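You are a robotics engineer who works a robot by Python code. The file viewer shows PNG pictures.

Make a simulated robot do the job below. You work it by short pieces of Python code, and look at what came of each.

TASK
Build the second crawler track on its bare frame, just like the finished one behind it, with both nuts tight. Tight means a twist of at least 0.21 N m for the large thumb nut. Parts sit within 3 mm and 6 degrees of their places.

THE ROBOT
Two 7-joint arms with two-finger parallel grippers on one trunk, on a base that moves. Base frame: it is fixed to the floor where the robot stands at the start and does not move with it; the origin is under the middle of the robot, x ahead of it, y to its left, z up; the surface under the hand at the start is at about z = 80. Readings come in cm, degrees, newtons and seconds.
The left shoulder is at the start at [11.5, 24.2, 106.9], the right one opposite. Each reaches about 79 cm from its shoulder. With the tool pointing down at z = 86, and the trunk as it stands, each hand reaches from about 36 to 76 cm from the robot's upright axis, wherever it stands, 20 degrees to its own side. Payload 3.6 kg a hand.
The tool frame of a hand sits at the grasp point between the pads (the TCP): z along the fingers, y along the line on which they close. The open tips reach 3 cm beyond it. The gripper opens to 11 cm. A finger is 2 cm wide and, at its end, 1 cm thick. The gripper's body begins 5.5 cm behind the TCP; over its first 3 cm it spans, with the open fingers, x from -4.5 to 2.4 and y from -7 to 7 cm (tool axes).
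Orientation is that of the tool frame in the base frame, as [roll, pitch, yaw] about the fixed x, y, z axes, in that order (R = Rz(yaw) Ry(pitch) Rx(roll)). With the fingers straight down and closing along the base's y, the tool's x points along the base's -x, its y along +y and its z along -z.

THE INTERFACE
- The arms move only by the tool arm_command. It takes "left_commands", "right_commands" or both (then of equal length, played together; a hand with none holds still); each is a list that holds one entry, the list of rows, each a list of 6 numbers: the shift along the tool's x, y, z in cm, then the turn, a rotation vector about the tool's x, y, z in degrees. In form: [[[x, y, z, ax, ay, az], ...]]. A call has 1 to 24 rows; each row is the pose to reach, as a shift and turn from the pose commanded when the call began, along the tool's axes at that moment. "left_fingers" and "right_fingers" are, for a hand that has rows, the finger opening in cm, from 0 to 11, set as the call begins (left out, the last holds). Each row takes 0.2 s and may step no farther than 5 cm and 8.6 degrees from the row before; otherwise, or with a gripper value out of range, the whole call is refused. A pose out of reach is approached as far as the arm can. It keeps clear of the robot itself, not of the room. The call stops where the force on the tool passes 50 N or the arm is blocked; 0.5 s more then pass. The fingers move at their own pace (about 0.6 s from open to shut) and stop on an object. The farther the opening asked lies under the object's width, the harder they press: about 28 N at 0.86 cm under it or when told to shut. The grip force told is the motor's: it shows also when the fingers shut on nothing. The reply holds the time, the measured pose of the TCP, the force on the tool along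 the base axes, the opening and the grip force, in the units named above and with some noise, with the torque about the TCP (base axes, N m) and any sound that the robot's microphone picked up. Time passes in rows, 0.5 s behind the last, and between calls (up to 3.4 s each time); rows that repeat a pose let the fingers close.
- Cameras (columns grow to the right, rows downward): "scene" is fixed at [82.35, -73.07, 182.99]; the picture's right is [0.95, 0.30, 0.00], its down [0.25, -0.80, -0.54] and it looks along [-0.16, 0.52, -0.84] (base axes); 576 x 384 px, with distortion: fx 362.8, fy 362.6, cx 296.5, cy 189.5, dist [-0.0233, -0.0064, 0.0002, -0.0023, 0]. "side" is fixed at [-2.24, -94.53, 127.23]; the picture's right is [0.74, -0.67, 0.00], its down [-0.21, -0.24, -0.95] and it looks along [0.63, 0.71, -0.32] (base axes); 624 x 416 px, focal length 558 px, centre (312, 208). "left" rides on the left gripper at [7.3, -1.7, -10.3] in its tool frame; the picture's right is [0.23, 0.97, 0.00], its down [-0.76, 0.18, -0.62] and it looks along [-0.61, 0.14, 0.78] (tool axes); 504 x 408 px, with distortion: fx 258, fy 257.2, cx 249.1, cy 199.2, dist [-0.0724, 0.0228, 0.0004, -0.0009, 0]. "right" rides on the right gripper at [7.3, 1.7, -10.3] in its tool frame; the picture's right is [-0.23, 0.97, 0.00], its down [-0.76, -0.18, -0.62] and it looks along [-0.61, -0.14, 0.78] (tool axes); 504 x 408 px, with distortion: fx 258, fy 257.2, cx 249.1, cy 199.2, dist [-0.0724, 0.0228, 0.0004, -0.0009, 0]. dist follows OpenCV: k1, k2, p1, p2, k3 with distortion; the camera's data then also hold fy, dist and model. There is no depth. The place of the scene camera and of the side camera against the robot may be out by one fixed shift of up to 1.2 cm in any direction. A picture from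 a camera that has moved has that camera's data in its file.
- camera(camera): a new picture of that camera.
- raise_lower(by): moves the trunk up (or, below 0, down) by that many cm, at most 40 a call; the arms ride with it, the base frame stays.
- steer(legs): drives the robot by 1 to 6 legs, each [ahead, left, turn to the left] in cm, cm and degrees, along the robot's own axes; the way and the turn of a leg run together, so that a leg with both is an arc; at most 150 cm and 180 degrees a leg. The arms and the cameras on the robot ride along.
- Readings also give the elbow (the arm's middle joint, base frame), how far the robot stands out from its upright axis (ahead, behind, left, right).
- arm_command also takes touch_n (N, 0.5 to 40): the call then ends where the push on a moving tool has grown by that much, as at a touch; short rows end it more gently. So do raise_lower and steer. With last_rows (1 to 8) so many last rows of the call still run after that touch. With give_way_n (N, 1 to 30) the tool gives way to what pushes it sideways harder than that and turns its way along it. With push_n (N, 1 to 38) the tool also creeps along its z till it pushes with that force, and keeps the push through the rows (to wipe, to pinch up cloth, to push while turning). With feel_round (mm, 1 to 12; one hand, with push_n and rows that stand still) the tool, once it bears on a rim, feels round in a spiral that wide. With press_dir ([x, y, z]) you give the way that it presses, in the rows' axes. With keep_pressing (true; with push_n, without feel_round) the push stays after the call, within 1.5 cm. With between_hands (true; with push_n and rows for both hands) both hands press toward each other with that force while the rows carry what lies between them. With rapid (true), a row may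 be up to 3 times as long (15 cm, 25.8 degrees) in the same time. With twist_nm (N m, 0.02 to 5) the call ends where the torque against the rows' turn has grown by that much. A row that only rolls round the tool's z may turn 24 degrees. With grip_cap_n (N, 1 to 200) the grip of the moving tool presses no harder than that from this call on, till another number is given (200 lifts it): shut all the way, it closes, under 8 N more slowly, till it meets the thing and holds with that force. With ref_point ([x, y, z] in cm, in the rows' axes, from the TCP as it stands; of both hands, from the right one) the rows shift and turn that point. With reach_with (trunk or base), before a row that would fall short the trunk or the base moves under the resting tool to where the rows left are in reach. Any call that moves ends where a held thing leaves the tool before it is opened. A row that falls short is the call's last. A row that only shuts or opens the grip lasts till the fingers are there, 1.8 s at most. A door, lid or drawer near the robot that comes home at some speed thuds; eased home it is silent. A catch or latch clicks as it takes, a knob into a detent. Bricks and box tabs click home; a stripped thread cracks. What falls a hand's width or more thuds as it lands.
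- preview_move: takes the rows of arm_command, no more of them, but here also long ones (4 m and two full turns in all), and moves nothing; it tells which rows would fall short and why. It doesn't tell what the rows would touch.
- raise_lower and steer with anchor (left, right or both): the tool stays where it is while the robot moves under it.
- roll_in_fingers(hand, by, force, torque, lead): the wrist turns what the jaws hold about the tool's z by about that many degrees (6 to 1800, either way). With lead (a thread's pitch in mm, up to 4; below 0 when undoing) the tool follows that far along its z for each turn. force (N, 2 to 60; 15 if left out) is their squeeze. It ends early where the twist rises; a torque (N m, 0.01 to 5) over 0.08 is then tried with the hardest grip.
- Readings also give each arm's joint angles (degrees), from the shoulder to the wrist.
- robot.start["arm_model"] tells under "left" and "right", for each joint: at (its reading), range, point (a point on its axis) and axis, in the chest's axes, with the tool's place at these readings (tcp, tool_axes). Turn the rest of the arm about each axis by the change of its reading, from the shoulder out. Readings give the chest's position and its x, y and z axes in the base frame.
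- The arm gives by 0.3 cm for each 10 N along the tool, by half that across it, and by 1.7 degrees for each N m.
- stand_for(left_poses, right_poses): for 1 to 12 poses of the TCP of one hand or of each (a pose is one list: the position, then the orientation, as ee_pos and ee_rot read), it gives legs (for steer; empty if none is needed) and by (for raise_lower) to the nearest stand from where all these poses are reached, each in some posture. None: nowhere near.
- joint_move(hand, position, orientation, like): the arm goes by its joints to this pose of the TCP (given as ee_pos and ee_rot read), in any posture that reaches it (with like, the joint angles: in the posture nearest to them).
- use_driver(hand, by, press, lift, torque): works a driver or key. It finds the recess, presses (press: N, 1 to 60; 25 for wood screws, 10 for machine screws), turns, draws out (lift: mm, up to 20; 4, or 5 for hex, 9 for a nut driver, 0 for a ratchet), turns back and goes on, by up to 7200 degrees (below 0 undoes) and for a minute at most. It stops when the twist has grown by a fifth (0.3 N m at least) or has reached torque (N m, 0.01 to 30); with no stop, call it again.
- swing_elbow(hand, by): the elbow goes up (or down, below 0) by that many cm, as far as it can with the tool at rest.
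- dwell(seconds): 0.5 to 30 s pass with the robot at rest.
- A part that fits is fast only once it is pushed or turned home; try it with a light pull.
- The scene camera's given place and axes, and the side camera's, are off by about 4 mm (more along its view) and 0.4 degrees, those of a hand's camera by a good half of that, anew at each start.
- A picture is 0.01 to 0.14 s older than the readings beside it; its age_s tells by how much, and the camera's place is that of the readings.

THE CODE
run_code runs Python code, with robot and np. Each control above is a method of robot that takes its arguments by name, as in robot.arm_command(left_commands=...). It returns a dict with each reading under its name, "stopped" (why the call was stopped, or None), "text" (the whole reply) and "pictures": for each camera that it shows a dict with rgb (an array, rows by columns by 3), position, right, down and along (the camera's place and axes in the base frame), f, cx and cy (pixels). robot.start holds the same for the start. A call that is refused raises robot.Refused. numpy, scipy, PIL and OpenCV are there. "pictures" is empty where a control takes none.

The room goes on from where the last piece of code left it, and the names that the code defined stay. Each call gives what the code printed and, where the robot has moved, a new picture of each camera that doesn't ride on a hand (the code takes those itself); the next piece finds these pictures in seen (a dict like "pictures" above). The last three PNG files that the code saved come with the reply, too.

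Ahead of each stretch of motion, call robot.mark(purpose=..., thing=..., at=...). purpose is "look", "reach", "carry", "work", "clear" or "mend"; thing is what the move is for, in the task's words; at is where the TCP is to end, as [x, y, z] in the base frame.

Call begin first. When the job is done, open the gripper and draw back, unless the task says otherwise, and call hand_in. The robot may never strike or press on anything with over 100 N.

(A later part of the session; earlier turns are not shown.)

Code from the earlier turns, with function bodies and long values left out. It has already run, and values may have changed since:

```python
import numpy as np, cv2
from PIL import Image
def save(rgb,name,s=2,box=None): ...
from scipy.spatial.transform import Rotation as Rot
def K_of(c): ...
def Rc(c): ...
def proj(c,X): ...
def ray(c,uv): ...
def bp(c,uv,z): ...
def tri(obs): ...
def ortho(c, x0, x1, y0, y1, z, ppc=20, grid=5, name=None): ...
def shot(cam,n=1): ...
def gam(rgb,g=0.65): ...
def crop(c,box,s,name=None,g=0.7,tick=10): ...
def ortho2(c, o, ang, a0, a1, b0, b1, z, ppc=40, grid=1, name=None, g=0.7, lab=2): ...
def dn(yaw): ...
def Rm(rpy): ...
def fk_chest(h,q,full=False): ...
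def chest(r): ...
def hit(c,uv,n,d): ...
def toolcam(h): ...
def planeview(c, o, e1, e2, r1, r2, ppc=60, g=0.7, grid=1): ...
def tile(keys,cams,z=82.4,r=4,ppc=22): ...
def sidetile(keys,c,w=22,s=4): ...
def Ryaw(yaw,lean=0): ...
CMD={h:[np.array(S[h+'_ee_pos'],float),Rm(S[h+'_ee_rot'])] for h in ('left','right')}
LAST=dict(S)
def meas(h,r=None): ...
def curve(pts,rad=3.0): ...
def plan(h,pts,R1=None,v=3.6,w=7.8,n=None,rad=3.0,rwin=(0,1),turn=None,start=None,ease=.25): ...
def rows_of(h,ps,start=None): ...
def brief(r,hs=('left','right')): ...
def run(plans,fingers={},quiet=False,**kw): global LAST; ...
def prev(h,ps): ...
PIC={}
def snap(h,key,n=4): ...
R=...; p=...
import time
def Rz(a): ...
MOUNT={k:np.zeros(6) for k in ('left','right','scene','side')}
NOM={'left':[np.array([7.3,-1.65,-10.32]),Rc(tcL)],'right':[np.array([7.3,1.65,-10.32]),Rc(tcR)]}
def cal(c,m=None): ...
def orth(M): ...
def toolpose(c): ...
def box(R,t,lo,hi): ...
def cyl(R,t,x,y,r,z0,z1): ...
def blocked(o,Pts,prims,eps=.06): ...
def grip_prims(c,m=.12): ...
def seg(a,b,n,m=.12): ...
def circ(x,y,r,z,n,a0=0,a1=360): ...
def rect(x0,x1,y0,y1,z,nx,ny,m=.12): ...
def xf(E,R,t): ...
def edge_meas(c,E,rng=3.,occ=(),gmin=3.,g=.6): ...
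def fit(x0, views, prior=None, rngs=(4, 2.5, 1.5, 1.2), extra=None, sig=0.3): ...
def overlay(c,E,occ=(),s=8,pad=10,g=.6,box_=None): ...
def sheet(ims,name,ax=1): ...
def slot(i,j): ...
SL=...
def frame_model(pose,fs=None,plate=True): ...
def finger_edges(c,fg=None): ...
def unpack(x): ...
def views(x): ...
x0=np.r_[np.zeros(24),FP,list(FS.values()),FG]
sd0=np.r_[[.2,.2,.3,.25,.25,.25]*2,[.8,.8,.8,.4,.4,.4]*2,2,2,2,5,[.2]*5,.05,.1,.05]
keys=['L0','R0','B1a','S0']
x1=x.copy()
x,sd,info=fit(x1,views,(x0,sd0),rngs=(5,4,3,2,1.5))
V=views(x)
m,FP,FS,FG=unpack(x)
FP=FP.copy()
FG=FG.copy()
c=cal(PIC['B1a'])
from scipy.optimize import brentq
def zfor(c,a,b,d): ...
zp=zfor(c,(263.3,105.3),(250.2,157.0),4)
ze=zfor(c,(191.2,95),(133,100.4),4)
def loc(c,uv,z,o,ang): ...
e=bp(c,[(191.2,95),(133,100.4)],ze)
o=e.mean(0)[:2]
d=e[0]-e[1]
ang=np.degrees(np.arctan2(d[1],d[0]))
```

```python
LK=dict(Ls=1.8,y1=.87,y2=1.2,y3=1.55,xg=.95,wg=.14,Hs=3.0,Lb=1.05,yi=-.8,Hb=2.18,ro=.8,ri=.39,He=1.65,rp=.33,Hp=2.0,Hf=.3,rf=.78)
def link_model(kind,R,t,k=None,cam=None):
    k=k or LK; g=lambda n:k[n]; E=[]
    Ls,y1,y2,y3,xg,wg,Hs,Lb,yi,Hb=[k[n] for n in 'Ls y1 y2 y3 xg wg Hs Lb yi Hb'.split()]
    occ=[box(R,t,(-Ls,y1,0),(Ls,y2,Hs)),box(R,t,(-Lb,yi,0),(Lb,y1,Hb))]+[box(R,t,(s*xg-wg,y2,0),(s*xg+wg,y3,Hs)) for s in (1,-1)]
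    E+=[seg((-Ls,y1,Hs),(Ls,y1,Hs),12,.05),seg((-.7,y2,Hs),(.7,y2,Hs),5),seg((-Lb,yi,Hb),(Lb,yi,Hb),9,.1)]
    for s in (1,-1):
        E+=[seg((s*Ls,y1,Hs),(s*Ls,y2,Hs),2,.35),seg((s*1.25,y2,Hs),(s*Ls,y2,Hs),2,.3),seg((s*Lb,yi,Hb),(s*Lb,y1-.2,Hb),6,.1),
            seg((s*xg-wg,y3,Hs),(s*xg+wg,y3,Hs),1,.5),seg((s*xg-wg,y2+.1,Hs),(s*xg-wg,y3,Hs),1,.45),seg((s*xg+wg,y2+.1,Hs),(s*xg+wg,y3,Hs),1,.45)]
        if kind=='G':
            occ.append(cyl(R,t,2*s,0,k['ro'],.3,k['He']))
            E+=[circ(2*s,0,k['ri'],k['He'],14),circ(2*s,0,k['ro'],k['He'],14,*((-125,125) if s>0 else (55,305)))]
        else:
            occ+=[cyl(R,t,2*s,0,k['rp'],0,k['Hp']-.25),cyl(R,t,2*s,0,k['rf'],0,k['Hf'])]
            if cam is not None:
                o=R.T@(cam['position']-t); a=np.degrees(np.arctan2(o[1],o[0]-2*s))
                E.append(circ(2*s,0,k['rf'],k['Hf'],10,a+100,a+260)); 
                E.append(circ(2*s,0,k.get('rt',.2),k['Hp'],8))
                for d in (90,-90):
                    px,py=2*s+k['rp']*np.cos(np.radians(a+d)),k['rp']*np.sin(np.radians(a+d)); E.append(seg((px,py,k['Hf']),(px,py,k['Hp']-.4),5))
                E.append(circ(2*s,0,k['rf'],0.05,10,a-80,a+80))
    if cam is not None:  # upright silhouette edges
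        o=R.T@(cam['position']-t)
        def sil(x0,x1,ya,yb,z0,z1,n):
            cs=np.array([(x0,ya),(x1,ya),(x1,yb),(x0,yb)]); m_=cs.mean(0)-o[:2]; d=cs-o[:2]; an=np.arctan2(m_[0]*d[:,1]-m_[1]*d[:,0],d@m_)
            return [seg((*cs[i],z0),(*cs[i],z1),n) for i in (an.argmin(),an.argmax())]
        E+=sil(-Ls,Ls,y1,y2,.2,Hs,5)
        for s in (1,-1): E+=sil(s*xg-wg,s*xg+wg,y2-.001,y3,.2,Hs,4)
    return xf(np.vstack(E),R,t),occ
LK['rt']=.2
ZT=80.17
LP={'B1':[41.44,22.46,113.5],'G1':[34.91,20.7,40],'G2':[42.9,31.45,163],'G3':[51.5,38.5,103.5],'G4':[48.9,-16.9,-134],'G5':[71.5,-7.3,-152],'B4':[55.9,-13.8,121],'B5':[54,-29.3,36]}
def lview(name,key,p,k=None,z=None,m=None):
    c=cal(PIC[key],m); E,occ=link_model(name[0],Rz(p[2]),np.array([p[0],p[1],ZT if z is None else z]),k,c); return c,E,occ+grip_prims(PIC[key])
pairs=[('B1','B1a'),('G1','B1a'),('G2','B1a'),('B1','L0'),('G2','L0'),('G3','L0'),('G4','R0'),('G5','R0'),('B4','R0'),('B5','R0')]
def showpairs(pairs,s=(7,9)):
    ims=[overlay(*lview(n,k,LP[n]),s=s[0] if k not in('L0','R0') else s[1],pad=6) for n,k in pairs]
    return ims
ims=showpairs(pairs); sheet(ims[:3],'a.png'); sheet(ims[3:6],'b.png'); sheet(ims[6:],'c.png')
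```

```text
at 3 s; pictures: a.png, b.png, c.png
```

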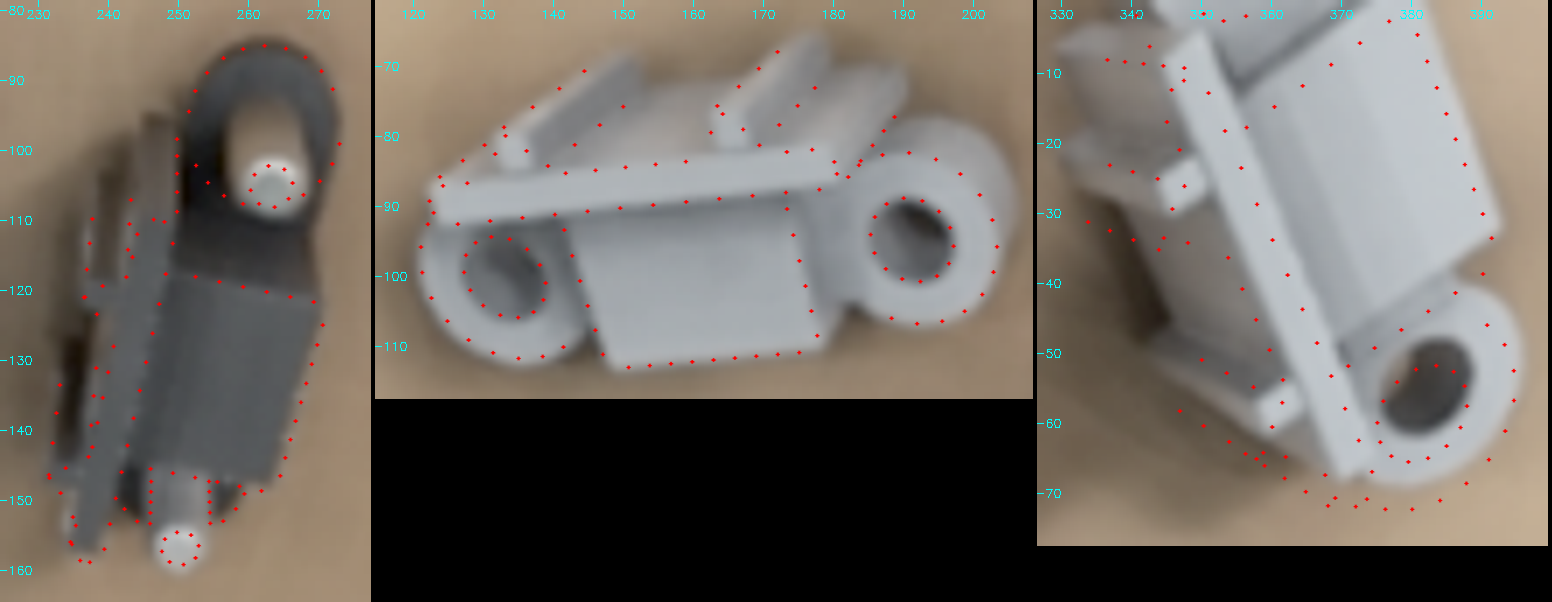

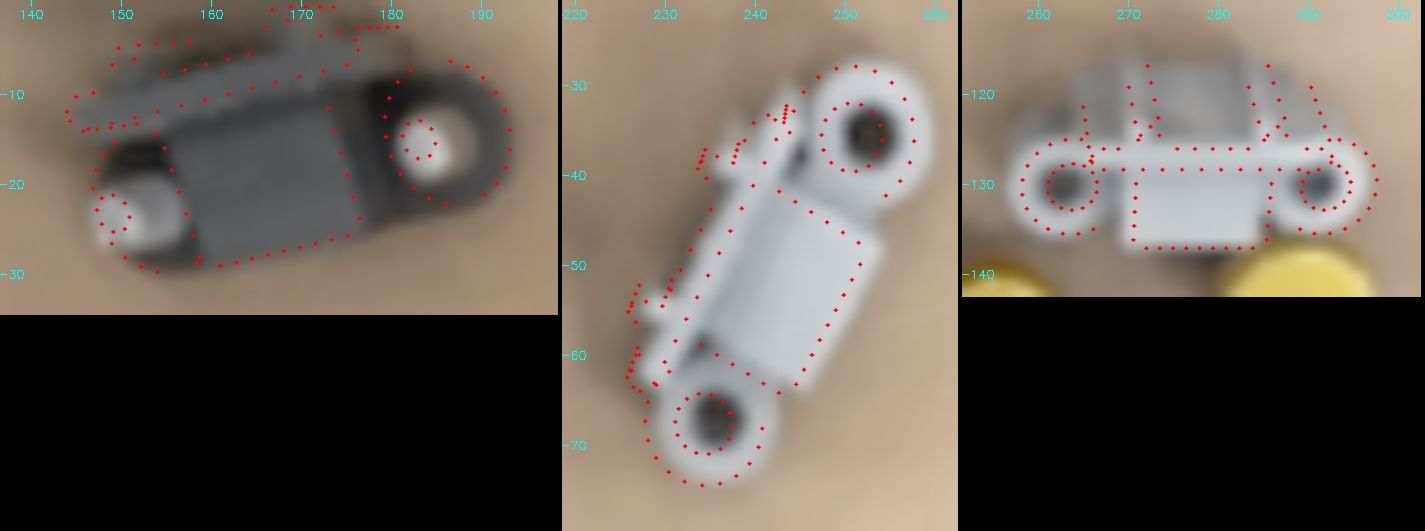

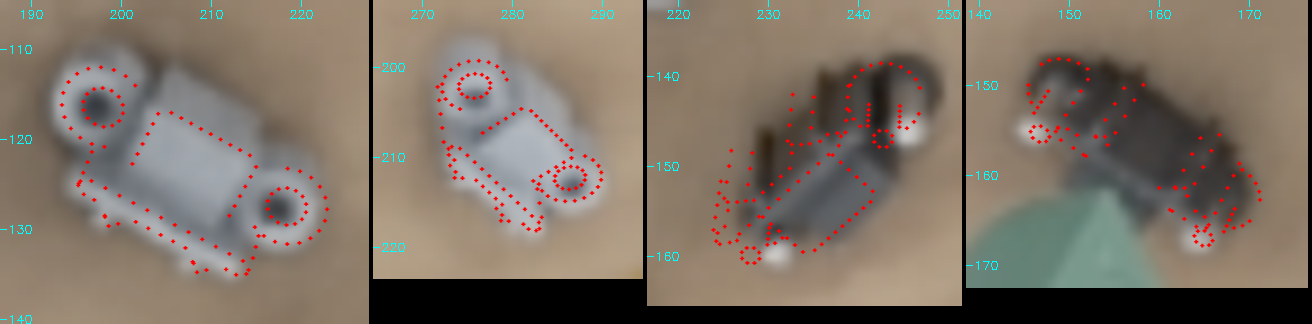

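```python
LP['B4']=[56.15,-13.3,121]; LP['G2']=[42.85,31.7,163]
def fitlink(name,keys,rngs=(4,2.5,1.5,1.2),z=None):
    x,sd,info=fit(LP[name],lambda p:[lview(name,k,p,z=z) for k in keys],(LP[name],[1,1,20]),rngs)
    LP[name]=list(x); print(name,x,sd,info); return x
for n in LP: fitlink(n,[k for a,k in pairs if a==n],(3,2,1.5))
names=['B1','G1','G2','G3','G4']; kn=list(LK)
pr=[p for p in pairs if p[0] in names]
def views(x):
    k=dict(zip(kn,x[:len(kn)])); z=x[len(kn)]; ps=x[len(kn)+1:].reshape(-1,3)
    return [lview(n,key,ps[names.index(n)],k,z) for n,key in pr]
x0=np.r_[list(LK.values()),ZT,np.ravel([LP[n] for n in names])]
x,sd,info=fit(x0,views,(x0,np.r_[[.15]*len(kn),.2,[1,1,10]*len(names)]),(1.5,1.2,1.))
print({a:(round(b,3),round(s_,3)) for a,b,s_ in zip(kn+['zt'],x,sd)},info)
V=views(x); sheet([overlay(*v,s=8,pad=5) for v in V[:2]],'a.png'); sheet([overlay(*v,s=8,pad=5) for v in V[2:5]],'b.png')
```

```text
B1 [ 41.425  22.511 113.361] [0.004 0.005 0.132] [(119, 0.39), (101, 0.61)]
G1 [34.915 20.705 40.127] [0.004 0.005 0.14 ] [(124, 0.3)]
G2 [ 42.759  31.619 162.632] [0.004 0.003 0.106] [(98, 0.28), (134, 0.36)]
G3 [ 51.501  38.322 103.826] [0.008 0.008 0.281] [(124, 0.26)]
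G4 [  48.864  -17.081 -134.981] [0.01  0.009 0.334] [(117, 0.18)]
G5 [  71.801   -7.304 -150.479] [0.016 0.012 0.437] [(118, 0.19)]
B4 [ 55.857 -13.253 122.923] [0.012 0.011 0.352] [(125, 0.2)]
B5 [ 53.891 -29.369  34.227] [0.015 0.017 0.527] [(91, 0.27)]
{'Ls': (np.float64(1.813), np.float64(0.006)), 'y1': (np.float64(0.866), np.float64(0.005)), 'y2': (np.float64(1.217), np.float64(0.005)), 'y3': (np.float64(1.568), np.float64(0.006)), 'xg': (np.float64(0.959), np.float64(0.005)), 'wg': (np.float64(0.147), np.float64(0.006)), 'Hs': (np.float64(3.018), np.float64(0.055)), 'Lb': (np.float64(1.06), np.float64(0.004)), 'yi': (np.float64(-0.834), np.float64(0.006)), 'Hb': (np.float64(2.199), np.float64(0.055)), 'ro': (np.float64(0.821), np.float64(0.004)), 'ri': (np.float64(0.361), np.float64(0.004)), 'He': (np.float64(1.808), np.float64(0.055)), 'rp': (np.float64(0.367), np.float64(0.013)), 'Hp': (np.float64(2.141), np.float64(0.056)), 'Hf': (np.float64(0.283), np.float64(0.082)), 'rf': (np.float64(0.817), np.float64(0.01)), 'rt': (np.float64(0.269), np.float64(0.007)), 'zt': (np.float64(79.877), np.float64(0.058))} [(113, 0.29), (119, 0.16), (89, 0.13), (96, 0.42), (134, 0.19), (128, 0.15), (116, 0.15)]
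at 3 s; pictures: a.png, b.png
```

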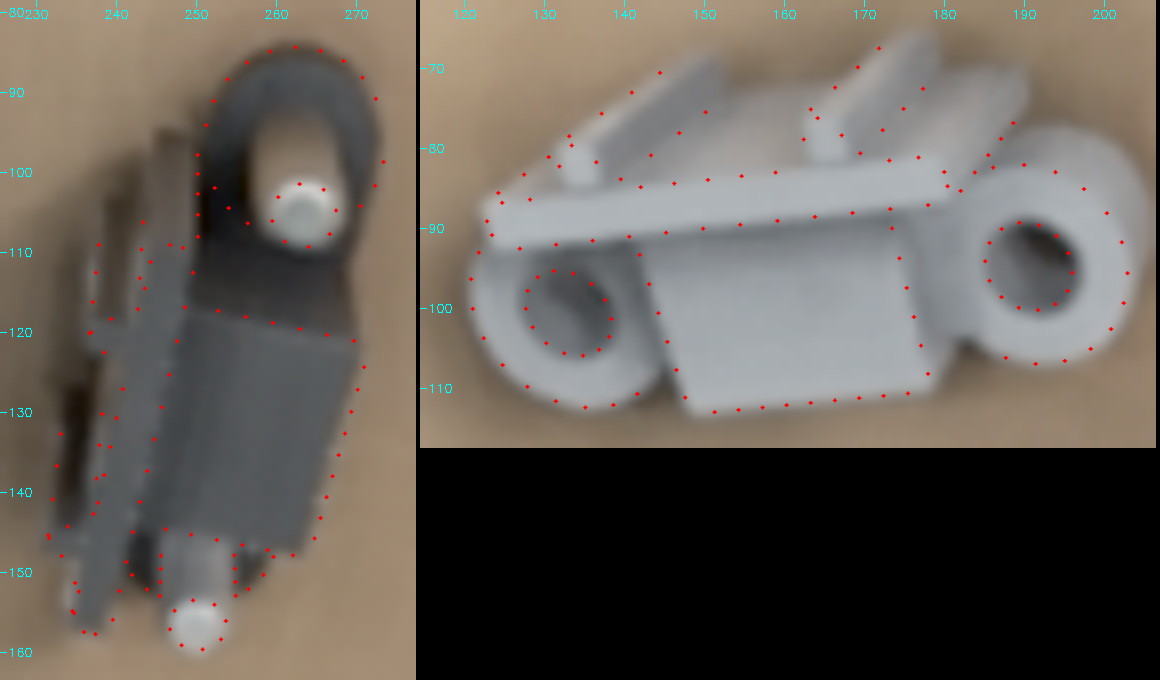

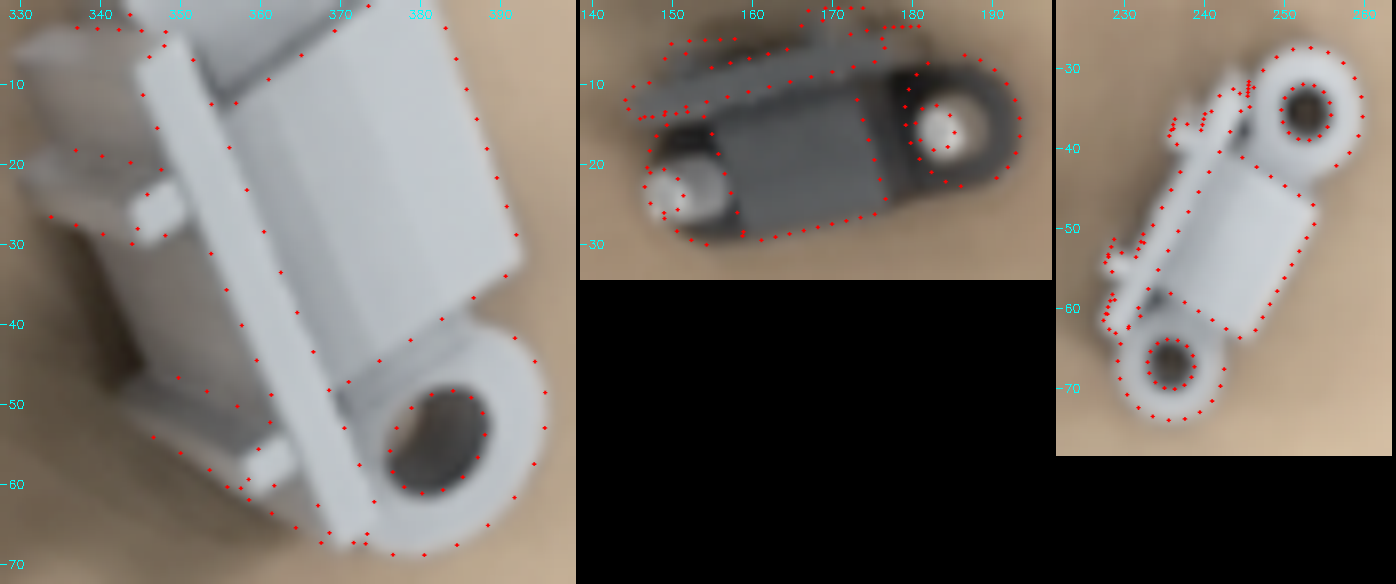

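```python
edge_meas.__defaults__=(3.,(),2.,1.0)
x,sd,info=fit(x,views,(x0,np.r_[[.15]*len(kn),.2,[1,1,10]*len(names)]),(1.5,1.2,1.))
print({a:round(float(b),2) for a,b in zip(kn+['zt'],x)},info)
LK.update(Ls=1.8,y1=.86,y2=1.2,y3=1.55,xg=.96,wg=.14,Hs=3.0,Lb=1.05,yi=-.81,Hb=2.2,ro=.8,ri=.385,He=1.75,rp=.34,Hp=2.1,Hf=.3,rf=.8,rt=.25); ZT=80.08
fitlink('B1',['B1a'],(2,1.5,1.2))
YC=.37; TIP=2.97
def fix(h,key,p,R):
    # command that brings the tool, as the camera tells it, to pose p,R
    pt,Rt=toolpose(PIC[key]); pc,Rc_=PIC[key]['cmd']
    return np.array(p,float)+(pc-pt),Rc_@Rt.T@R
def grasp_pose(name,flip=0,dz=1.0,xo=0,yc=YC):
    p=LP[name]; return np.array([p[0],p[1],ZT])+Rz(p[2])@np.array([xo,yc,dz+TIP]),Ryaw(p[2]+180*flip)
def slot_pose(s,fp=None):
    fp=FP if fp is None else fp; p,a=SL[s]; return np.array(fp[:3])+Rz(fp[3])@np.r_[p,0],fp[3]+a
def place_pose(s,flip=0,dz=1.0,xo=0,yc=YC):
    t,a=slot_pose(s); return t+Rz(a)@np.array([xo,yc,dz+TIP]),Ryaw(a+180*flip)
UP=np.array([0,0,1.])
gp,gR=fix('left','B1a',*grasp_pose('B1')); print(gp,toolpose(PIC['B1a'])[0],CMD['left'][0])
ps=plan('left',[gp+2.6*UP,gp],gR,n=6,rwin=(0,.5),rad=1.2)
r=run({'left':ps})
r=run({'left':[ps[-1]]},{'left':0})
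c=snap('left','B1g'); print(toolpose(c)[0]-grasp_pose('B1')[0])
crop(c,(170,70,330,240),6,'a.png',g=.6)
```

```text
{'Ls': 1.81, 'y1': 0.88, 'y2': 1.22, 'y3': 1.57, 'xg': 0.96, 'wg': 0.14, 'Hs': 3.03, 'Lb': 1.06, 'yi': -0.82, 'Hb': 2.21, 'ro': 0.81, 'ri': 0.38, 'He': 1.81, 'rp': 0.34, 'Hp': 2.14, 'Hf': 0.24, 'rf': 0.82, 'rt': 0.28, 'zt': 79.88} [(114, 0.31), (124, 0.16), (92, 0.13), (102, 0.37), (134, 0.16), (129, 0.12), (117, 0.14)]
B1 [ 41.417  22.465 113.366] [0.004 0.005 0.127] [(117, 0.25)]
[41.108 22.365 84.023] [40.719 22.253 89.027] [40.75 22.3  89.  ]
left pos [40.99 22.41 84.12] rot [179.6, -0.2, 113.2] err [-0.12  0.04  0.1 ] F [0.2, 0.5, 0.0] T [0.0, 0.0, -0.01] w 4.2 g 0.1 q [93.9, 58.1, -85.2, 132.2, 117.7, -110.6, 42.8]
t 4.8 stopped None ["left joints allow a turn about the tool's z of: [240.0, -130.0]"]
left pos [41.15 22.35 84.03] rot [179.6, -0.2, 113.2] err [ 0.04 -0.02  0.01] F [-0.2, 0.0, 1.3] T [-0.04, 0.01, 0.0] w 2.29 g 28.4 q [93.9, 58.0, -85.1, 132.0, 117.8, -110.6, 42.6]
t 5.4 stopped None ["left joints allow a turn about the tool's z of: [240.0, -130.0]"]
[-0.102  0.052  0.06 ]
at 5 s; pictures: scene, side, a.png
```

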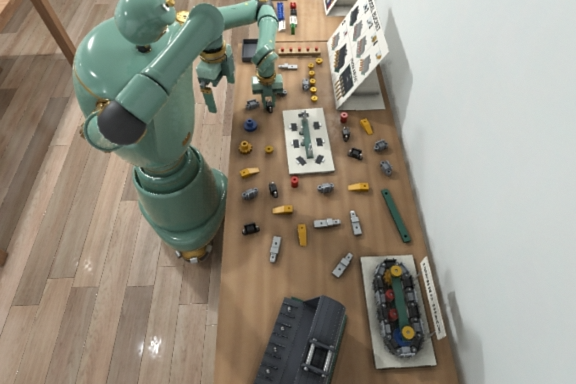

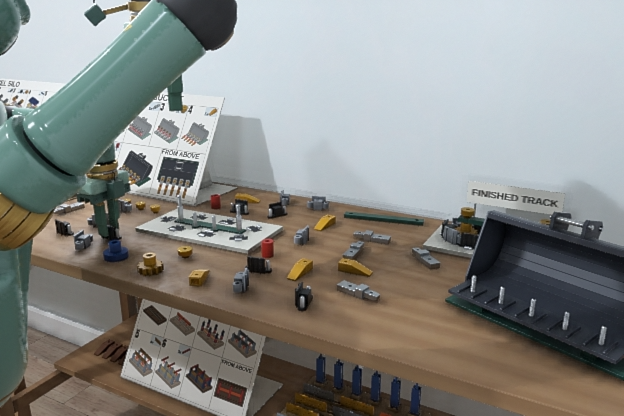

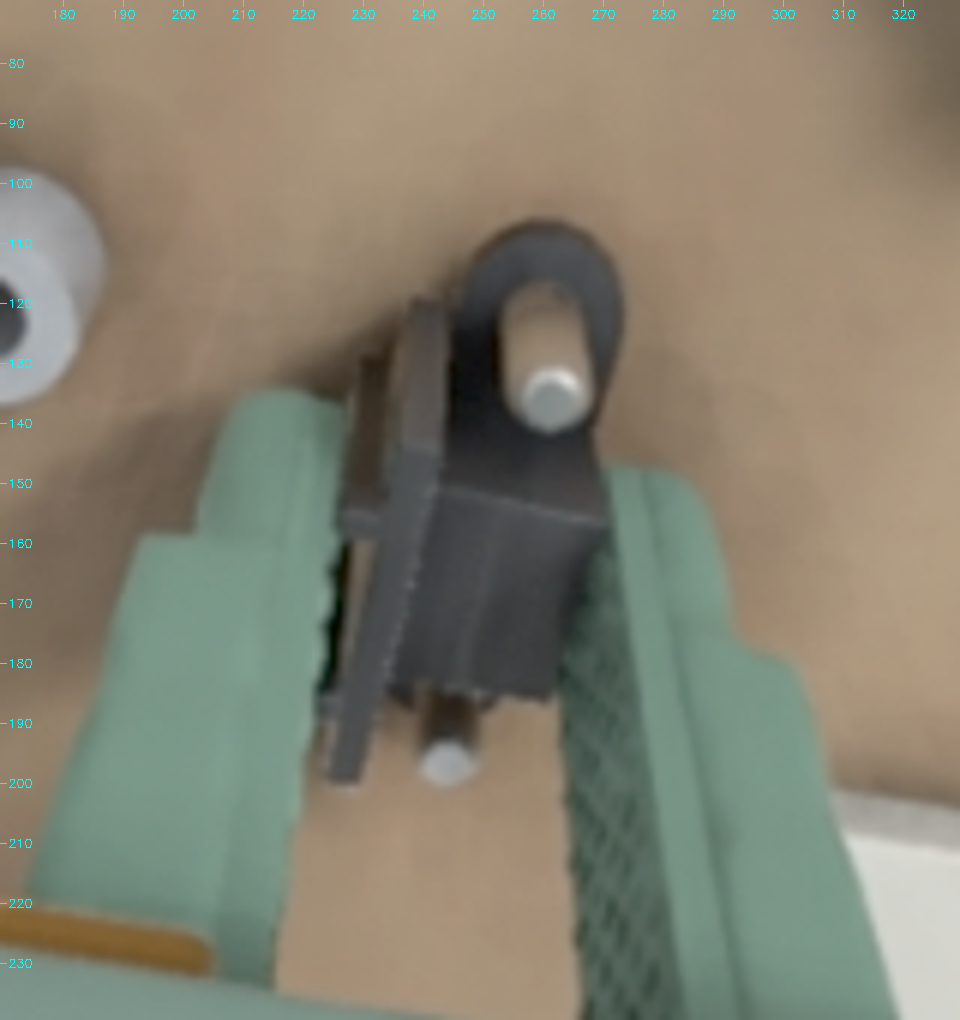

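```python
HELD={}
FL=np.diag([1.,-1,-1])   # link axes in tool axes (unflipped)
def inhand_view(kind,key,x,flip):
    c=PIC[key]; p,R=toolpose(c); cc=cal(c)
    Rl=R@Rot.from_rotvec(np.radians(x[3:6])).as_matrix()@FL@Rz(180*flip); t=p+R@x[:3]
    E,occ=link_model(kind,Rl,t,None,cc); return cc,E,occ+grip_prims(c,.06)
def fit_inhand(kind,key,flip,dz=1.0,xo=0,yc=YC,x0=None,show='a.png',sd=(.3,.1,.12,.7,.7,1.5)):
    s=-1 if flip else 1
    if x0 is None: x0=np.array([-s*xo,s*yc,dz+TIP,0,0,0.])
    x,sd_,info=fit(x0,lambda x:[inhand_view(kind,key,x,flip)],(x0,sd),(3,2,1.5,1.2))
    print('in hand',x,sd_,info)
    h=PIC[key]['hand']; HELD[h]=(x[:3].copy(),Rot.from_rotvec(np.radians(x[3:6])).as_matrix()@FL@Rz(180*flip),x.copy())
    im=overlay(*inhand_view(kind,key,x,flip),s=7,pad=14)
    if show: Image.fromarray(im).save(show)
    return x,im
xh,im=fit_inhand('B','B1g',0)
p,R=toolpose(PIC['B1g']); print(p+R@HELD['left'][0],Rot.from_matrix(R@HELD['left'][1]).as_euler('xyz',degrees=True),LP['B1'])
def tool_for(h,t,Rl):
    th,Rh=HELD[h][:2]; R=Rl@Rh.T; return np.array(t)-R@th,R
t,a=slot_pose('S6'); pp,pR=place_pose('S6'); print(pp)
ps=plan('left',[CMD['left'][0]+3.8*UP,pp+3.2*UP,pp+1.4*UP],pR,rad=2.5,v=3.)
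print(len(ps),prev('left',ps))
robot.mark(purpose='carry',thing='black track link',at=list(pp))
r=run({'left':ps})
c=snap('left','B1h'); save(gam(c['rgb'][:300]),'b.png',3)
```

```text
Traceback (most recent call last):
  File "code22", line 17, in <module>
    xh,im=fit_inhand('B','B1g',0)
          ~~~~~~~~~~^^^^^^^^^^^^^
  File "code22", line 11, in fit_inhand
    x,sd_,info=fit(x0,lambda x:[inhand_view(kind,key,x,flip)],(x0,sd),(3,2,1.5,1.2))
               ~~~^^^^^^^^^^^^^^^^^^^^^^^^^^^^^^^^^^^^^^^^^^^^^^^^^^^^^^^^^^^^^^^^^^
  File "code14", line 72, in fit
    M=[edge_meas(c,E,rng,occ) for c,E,occ in views(x)]
       ~~~~~~~~~^^^^^^^^^^^^^
  File "code14", line 52, in edge_meas
    if key not in c['_cache']: c['_cache'][key]=255*(c['rgb']/255.)**g
                  ~^^^^^^^^^^
KeyError: '_cache'
at 5 s; pictures: none, as the robot has not moved
```

```python
def snap(h,key,n=4):
    c=shot(h,n); c['hand']=h; c['_cache']={}; PIC[key]=c
    if h in CMD:
        c['tcp']=meas(h); c['cmd']=[CMD[h][0].copy(),CMD[h][1].copy()]; c['w']=LAST[h+'_gripper_width']; c['q']=LAST[h+'_joint angles']; c['chest']=chest(LAST)
    return c
PIC['B1g']['_cache']={}
xh,im=fit_inhand('B','B1g',0)
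p,R=toolpose(PIC['B1g']); print(p+R@HELD['left'][0],Rot.from_matrix(R@HELD['left'][1]).as_euler('xyz',degrees=True),LP['B1'])
def tool_for(h,t,Rl):
    th,Rh=HELD[h][:2]; R=Rl@Rh.T; return np.array(t)-R@th,R
t,a=slot_pose('S6'); pp,pR=place_pose('S6'); print(pp)
ps=plan('left',[CMD['left'][0]+3.8*UP,pp+3.2*UP,pp+1.4*UP],pR,rad=2.5,v=3.)
print(len(ps),prev('left',ps))
robot.mark(purpose='carry',thing='black track link',at=[float(v) for v in pp])
r=run({'left':ps})
c=snap('left','B1h'); save(gam(c['rgb'][:300]),'b.png',3)
```

```text
in hand [0.011 0.356 3.872 0.668 0.039 0.132] [0.016 0.009 0.027 0.202 0.2   0.138] [(86, 0.3)]
[41.299 22.543 80.239] [  0.516  -0.309 113.129] [np.float64(41.41666034911374), np.float64(22.464982940835846), np.float64(113.3663465332136)]
[53.513 14.787 85.101]
9 every row is in reach
left pos [53.53 14.86 86.6 ] rot [179.9, 0.0, 113.3] err [0.02 0.07 0.1 ] F [-0.1, -0.2, -0.4] T [0.0, 0.0, -0.02] w 2.29 g 27.9 q [98.1, 34.7, -82.5, 100.1, 123.0, -115.5, 36.6]
t 7.6 stopped None ["left joints allow a turn about the tool's z of: [230.0, -170.0]"]
at 8 s; pictures: scene, side, a.png, b.png
```

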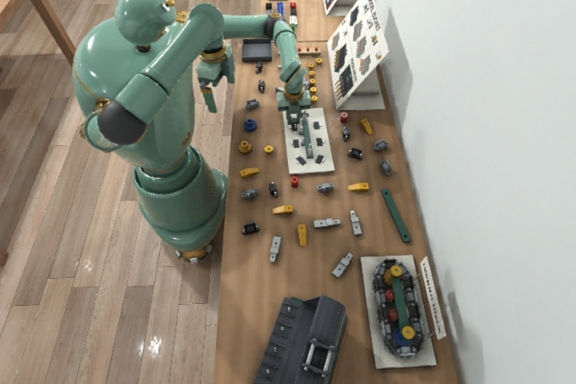

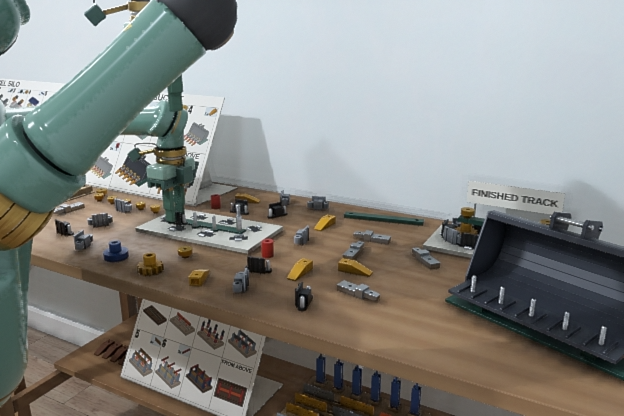

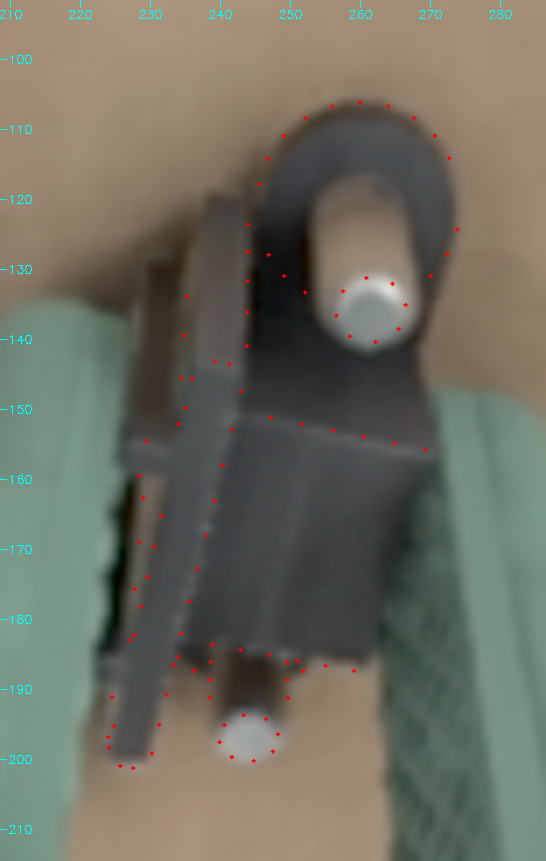

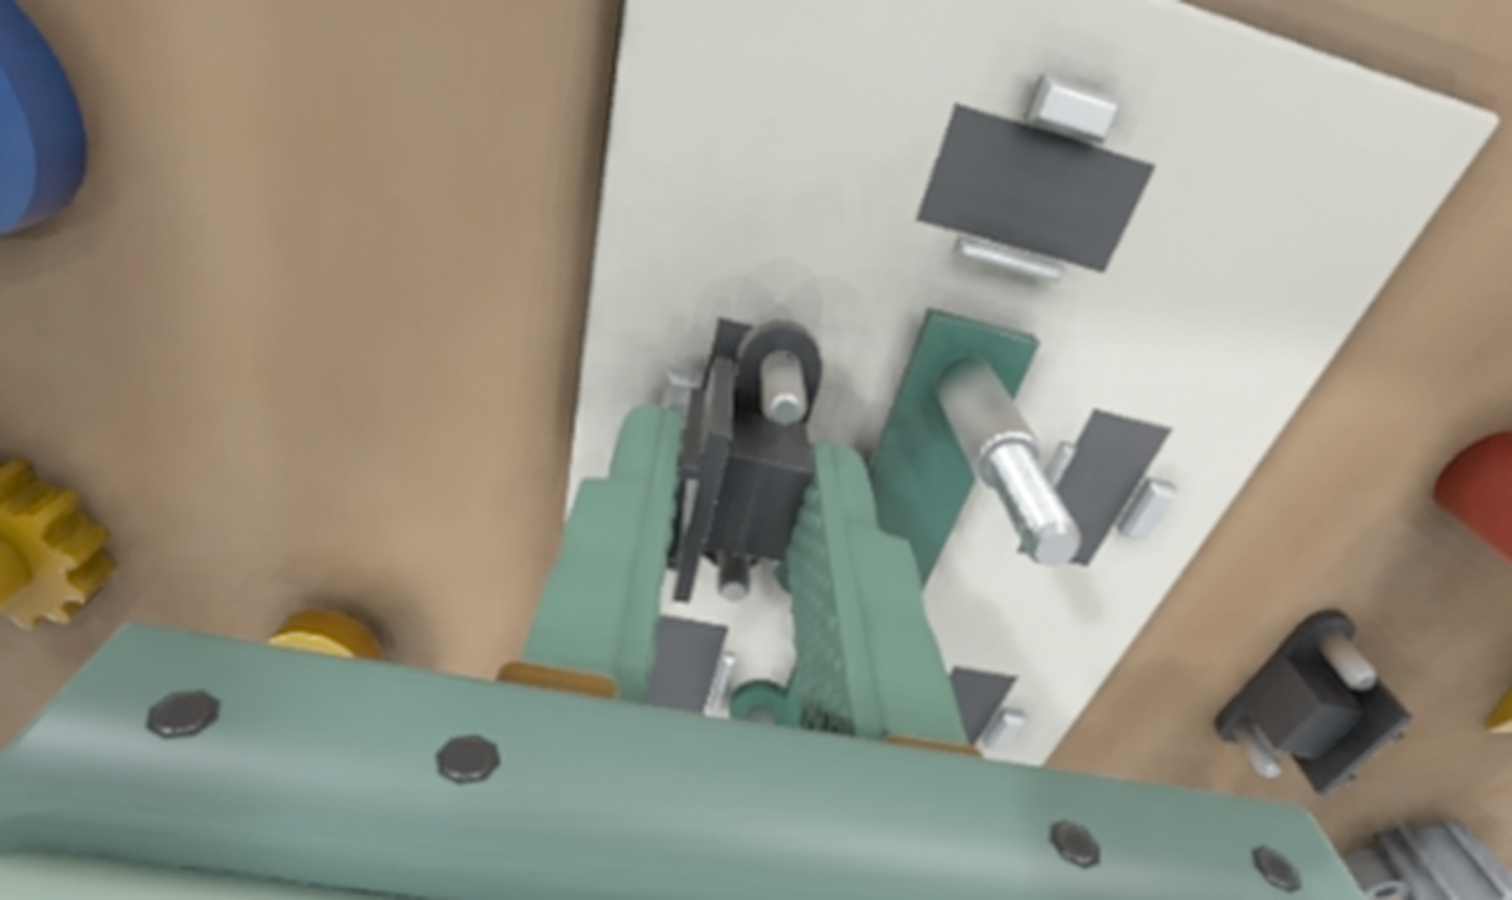

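```python
PLACED={}
def held_prims(key,kind):
    c=PIC[key]; p,R=toolpose(c); th,Rh=HELD[c['hand']][:2]
    return [box(R@Rh,p+R@th,(-2.95,-.95,-.1),(2.95,1.7,3.1))]
def placed_prims(fp,skip=()):
    o=[]
    for s in PLACED:
        if s in skip: continue
        t,a=slot_pose(s,fp); o+=[box(Rz(a),t,(-2.95,-.95,-.1),(2.95,.9,2.3)),box(Rz(a),t,(-1.95,.7,-.1),(1.95,1.7,3.1))]
    return o
EXTRA=[]
def frame_view(key,fp,held=True):
    c=PIC[key]; E,occ=frame_model(fp)
    return cal(c),E,occ+grip_prims(c,.25)+(held_prims(key,'B') if held else [])+placed_prims(fp)+[cyl(Rz(fp[3]),fp[:3],*e) for e in EXTRA]
def fit_frame(key,held=True,show=None,zsd=.12):
    x,sd,info=fit(FP,lambda x:[frame_view(key,x,held)],(FP,[.5,.5,zsd,1]),(4,2.5,1.5,1.2))
    c=PIC[key]; print('frame',x,'d',x-FP,sd,info); print('  cam-cmd',toolpose(c)[0]-c['cmd'][0],'read-cmd',c['tcp'][0]-c['cmd'][0],'tilt',np.degrees(Rot.from_matrix(toolpose(c)[1]@c['cmd'][1].T).as_rotvec()))
    if show: Image.fromarray(overlay(*frame_view(key,x,held),s=3)).save(show)
    return x
fp=fit_frame('B1h',show='a.png')
xh,im=fit_inhand('B','B1h',0,show='b.png')
for k in ('B1a','B1g'):
    c=PIC[k]; print('  cam-cmd',toolpose(c)[0]-c['cmd'][0],'read-cmd',c['tcp'][0]-c['cmd'][0],'tilt',np.degrees(Rot.from_matrix(toolpose(c)[1]@c['cmd'][1].T).as_rotvec()))
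crop(PIC['B1h'],(295,15,400,200),6,'c.png',g=1.2,tick=10)
```

```text
frame [59.933 10.931 81.047 23.333] d [ 0.033 -0.074 -0.084  0.033] [0.012 0.004 0.01  0.062] [(70, 0.22)]
  cam-cmd [ 0.039 -0.085  0.089] read-cmd [0.017 0.073 0.099] tilt [ 0.    -0.13   0.051]
in hand [ 0.023  0.339  3.862  0.675  1.098 -0.106] [0.018 0.008 0.03  0.189 0.212 0.15 ] [(89, 0.42)]
  cam-cmd [-0.031 -0.047  0.027] read-cmd [ 0.02 -0.11 -0.01] tilt [-0.314  0.094  0.164]
  cam-cmd [-0.134  0.005  0.087] read-cmd [ 0.042 -0.015  0.007] tilt [-0.005  0.06   0.057]
at 8 s; pictures: a.png, b.png, c.png
```

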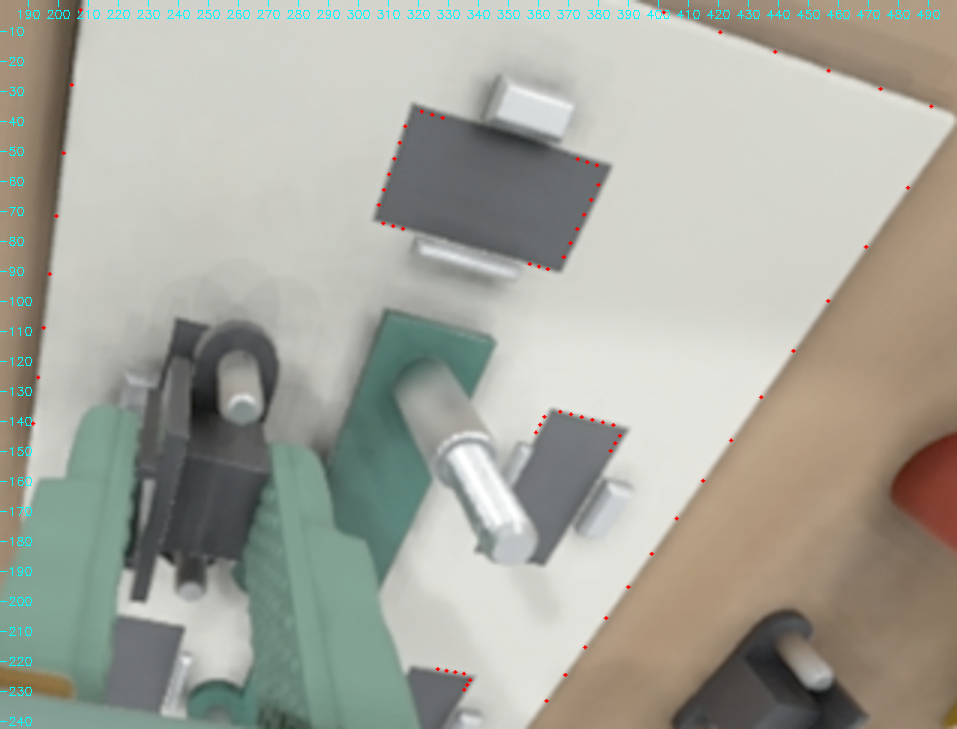

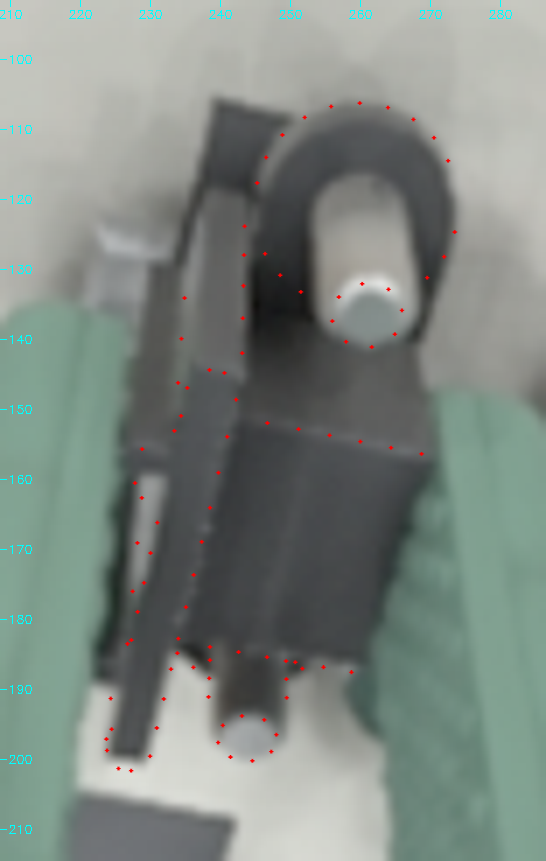

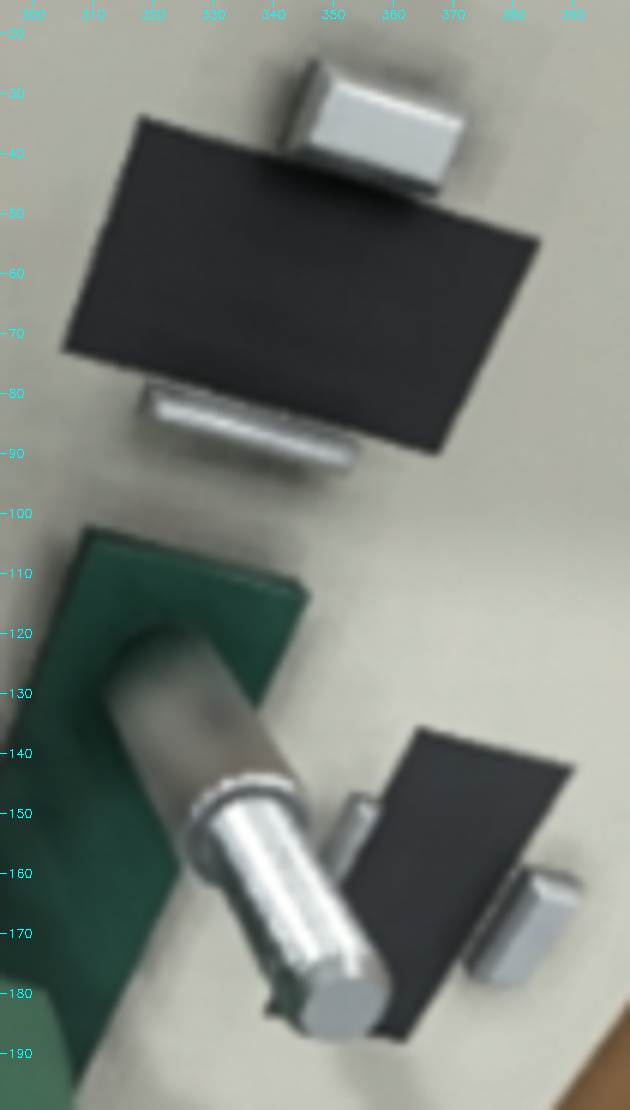

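```python
def setpose(c,p,R):
    t,Rn=NOM[c['hand']]; A=Rn@R.T
    c['position']=p+R@t; c['right'],c['down'],c['along']=A[0],A[1],A[2]
def usecmd(c):
    if 'raw' not in c: c['raw']=toolpose(c)
    setpose(c,*c['cmd'])
for h in NOM: NOM[h][1]=orth(NOM[h][1])
for k in ('B1a','B1g','B1h'): usecmd(PIC[k])
def snap(h,key,n=4):
    c=shot(h,n); c['hand']=h; c['_cache']={}; PIC[key]=c
    if h in CMD:
        c['tcp']=meas(h); c['cmd']=[CMD[h][0].copy(),CMD[h][1].copy()]; c['w']=LAST[h+'_gripper_width']; c['q']=LAST[h+'_joint angles']; c['chest']=chest(LAST)
        usecmd(c); print(key,'cam-cmd',c['raw'][0]-c['cmd'][0],'read-cmd',c['tcp'][0]-c['cmd'][0],'tilt',np.degrees(Rot.from_matrix(c['raw'][1]@c['cmd'][1].T).as_rotvec()))
    return c
def jig(c,d):
    R=Rc(c)@Rot.from_rotvec(np.radians(d[3:])).as_matrix().T
    return {**c,'position':c['position']+d[:3],'right':R[0],'down':R[1],'along':R[2]}
def bundle(fkeys,lpairs,gkeys,loose=(),heldk=(),shape=True,rngs=(2,1.5,1.2),tight=(.03,.08)):
    global FP,FS,FG,ZT
    ks=list(dict.fromkeys(list(fkeys)+[k for _,k in lpairs]+list(gkeys))); hk=[k for k in ks if PIC[k]['hand'] in NOM]
    ns=list(dict.fromkeys(n for n,_ in lpairs)); cams=list(dict.fromkeys(PIC[k]['hand'] for k in ks)); kn=list(LK)
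    blocks=[('m'+c_,MOUNT[c_],np.zeros(6),[.2,.2,.3,.25,.25,.25] if c_ in NOM else [.8,.8,.8,.4,.4,.4]) for c_ in cams]
    blocks+=[('fp',FP,FP,[1,1,.3,2]),('fs',list(FS.values()),list(FS.values()),[.1]*5),('fg',FG,[1,3,0],[.05,.05,.1]),('zt',[ZT],[ZT],[.2])]
    if shape: blocks+=[('lk',list(LK.values()),list(LK.values()),[.08]*len(kn))]
    blocks+=[('l'+n,LP[n],LP[n],[1,1,10]) for n in ns]+[('j'+k,np.zeros(6),np.zeros(6),[.07]*3+[.15]*3 if k in loose else [tight[0]]*3+[tight[1]]*3) for k in hk]
    idx={};o=0
    for b in blocks: idx[b[0]]=slice(o,o+len(b[1])); o+=len(b[1])
    cat=lambda i:np.concatenate([np.array(b[i],float) for b in blocks])
    def views(x):
        g=lambda n:x[idx[n]]; cc={k:cal(jig(PIC[k],g('j'+k)) if k in hk else PIC[k],g('m'+PIC[k]['hand'])) for k in ks}; V=[]
        E,occ=frame_model(g('fp'),dict(zip(FS,g('fs'))))
        for k in fkeys: V.append((cc[k],E,occ+OCC[k]))
        kk=dict(zip(kn,g('lk'))) if shape else LK
        for n,k in lpairs:
            p=g('l'+n); E,occ=link_model(n[0],Rz(p[2]),np.array([p[0],p[1],g('zt')[0]]),kk,cc[k]); V.append((cc[k],E,occ+GP[k]))
        for k in gkeys: V.append((cal(PIC[k],g('m'+PIC[k]['hand'])),finger_edges(PIC[k],g('fg')),[]))
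        return V
    GP={k:grip_prims(PIC[k],.2) for k in ks}; OCC={k:GP[k]+PIC[k].get('occ',[]) for k in ks}
    x,sd,info=fit(cat(1),views,(cat(2),cat(3)),rngs)
    for b in blocks: print(b[0],x[idx[b[0]]],'' if b[0][0] in 'jl' else sd[idx[b[0]]])
    print(info)
    def apply():
        global FP,ZT,FG
        for c_ in cams: MOUNT[c_]=x[idx['m'+c_]].copy()
        FP=x[idx['fp']].copy(); FS.update(dict(zip(FS,x[idx['fs']]))); FG=x[idx['fg']].copy(); ZT=float(x[idx['zt']][0])
        if shape: LK.update(dict(zip(kn,x[idx['lk']])))
        for n in ns: LP[n]=list(x[idx['l'+n]])
    return apply,views(x)
PIC['B1h']['occ']=held_prims('B1h','B')
c=cal(PIC['B1h']); e=bp(c,[(454,225),(423,254.5)],82.1); print(e)
d=e[1]-e[0]; LP['B6']=[*e.mean(0)[:2],np.degrees(np.arctan2(d[1],d[0]))]; fitlink('B6',['B1h'])
fitlink('G1',['B1a','B1g'])
t0=time.time()
ap,V=bundle(['L0','R0','B1a','B1h','S0'],[('B1','B1a'),('B1','L0'),('B1','B1g'),('G1','B1a'),('G1','B1g'),('G2','B1a'),('G2','L0'),('B6','B1h'),('G4','R0')],['L0','R0','B1a'],loose=('L0','R0'))
print(time.time()-t0)
sheet([overlay(*V[i],s=5,pad=5) for i in (7,9,12)],'a.png')
```

```text
[[71.521 19.313 82.1  ]
 [72.914 15.673 82.1  ]]
B6 [ 72.425  17.404 -67.128] [0.012 0.007 0.37 ] [(93, 0.34)]
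G1 [34.944 20.736 40.54 ] [0.003 0.003 0.098] [(120, 0.72), (122, 0.33)]
mleft [ 0.117 -0.01   0.171  0.189 -0.221 -0.066] [0.017 0.032 0.045 0.057 0.06  0.044]
mright [-0.055  0.012  0.116  0.225 -0.179  0.096] [0.027 0.039 0.045 0.1   0.099 0.057]
mscene [-0.191  0.379  1.055  0.045 -0.181  0.115] [0.392 0.305 0.283 0.142 0.178 0.132]
fp [59.889 11.015 81.086 23.187] [0.03  0.028 0.058 0.073]
fs [ 1.974 -0.781  1.211  7.785 15.002] [0.004 0.008 0.009 0.009 0.011]
fg [0.975 2.981 0.08 ] [0.004 0.046 0.01 ]
zt [79.964] [0.063]
lk [ 1.785  0.874  1.217  1.558  0.947  0.141  3.074  1.042 -0.796  2.278  0.799  0.394  1.842  0.357  2.195  0.329  0.803  0.263] 
lB1 [ 41.472  22.526 112.891] 
lG1 [34.962 20.754 40.45 ] 
lG2 [ 42.8    31.678 162.259] 
lB6 [ 72.663  17.392 -68.006] 
lG4 [  48.815  -17.076 -135.028] 
jL0 [-0.064  0.01   0.018  0.001 -0.021 -0.082] 
jR0 [-0.028  0.02   0.036  0.089  0.02  -0.037] 
jB1a [ 0.016 -0.02  -0.028 -0.052  0.116  0.078] 
jB1h [ 0.002 -0.006  0.05   0.048 -0.134  0.022] 
jB1g [-0.     0.021 -0.028  0.055  0.009 -0.036] 
[(145, 0.14), (169, 0.1), (49, 0.15), (72, 0.17), (239, 0.1), (116, 0.25), (105, 0.25), (76, 0.33), (124, 0.1), (123, 0.15), (93, 0.09), (134, 0.21), (83, 0.22), (117, 0.14), (54, 0.14), (55, 0.15), (31, 0.1)]
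43.546764612197876
at 8 s; pictures: a.png
```

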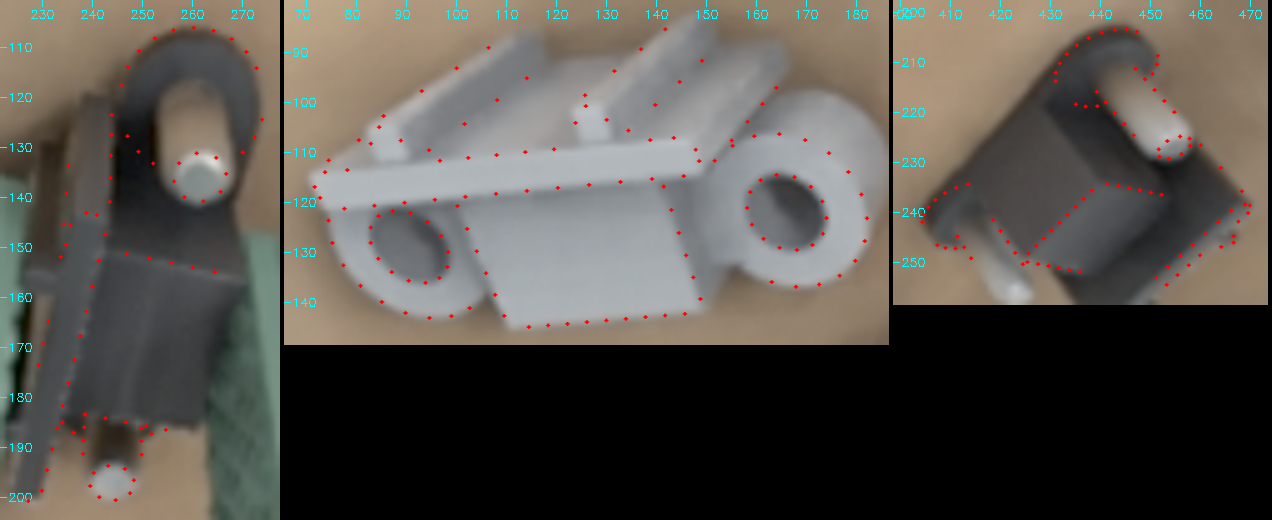

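```python
ap(); 
def inhand_from_world(key,name,flip):
    p,R=toolpose(PIC[key]); l=LP[name]; t=R.T@(np.array([l[0],l[1],ZT])-p)
    return np.r_[t[0],(-1 if flip else 1)*YC,t[2],0,0,0]
x0=inhand_from_world('B1g','B1',0); print(x0)
xh,im=fit_inhand('B','B1g',0,x0=x0,sd=(.1,.05,.03,.15,.15,.4),show=None)
def fit_frame(key,held=True,show=None,zsd=.05):
    x,sd,info=fit(FP,lambda x:[frame_view(key,x,held)],(FP,[.5,.5,zsd,1]),(3,2,1.5,1.2))
    print('frame',x,'d',x-FP,sd,info)
    if show: Image.fromarray(overlay(*frame_view(key,x,held),s=3)).save(show)
    return x
fp=fit_frame('B1h')
def seat(h,s,fp,level=True):
    t,a=slot_pose(s,fp); th,Rh=HELD[h][:2]
    cur=CMD[h][1]@Rh; da=(a-np.degrees(np.arctan2(cur[1,0],cur[0,0]))+180)%360-180
    R=Rz(da)@CMD[h][1]; p=t-R@th; print('correction',p-CMD[h][0],'turn',da); return p,R
pp,pR=seat('left','S6',fp)
```

```text
[-0.014  0.37   4.061  0.     0.     0.   ]
in hand [-0.05   0.389  4.053  0.161 -0.106  0.24 ] [0.012 0.007 0.02  0.123 0.123 0.133] [(88, 0.39)]
frame [59.839 11.003 81.004 23.127] d [-0.05  -0.012 -0.082 -0.061] [0.01  0.004 0.009 0.052] [(71, 0.17)]
correction [-0.086  0.054 -1.444] turn 0.06722686855056281
at 8 s; pictures: none, as the robot has not moved
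```

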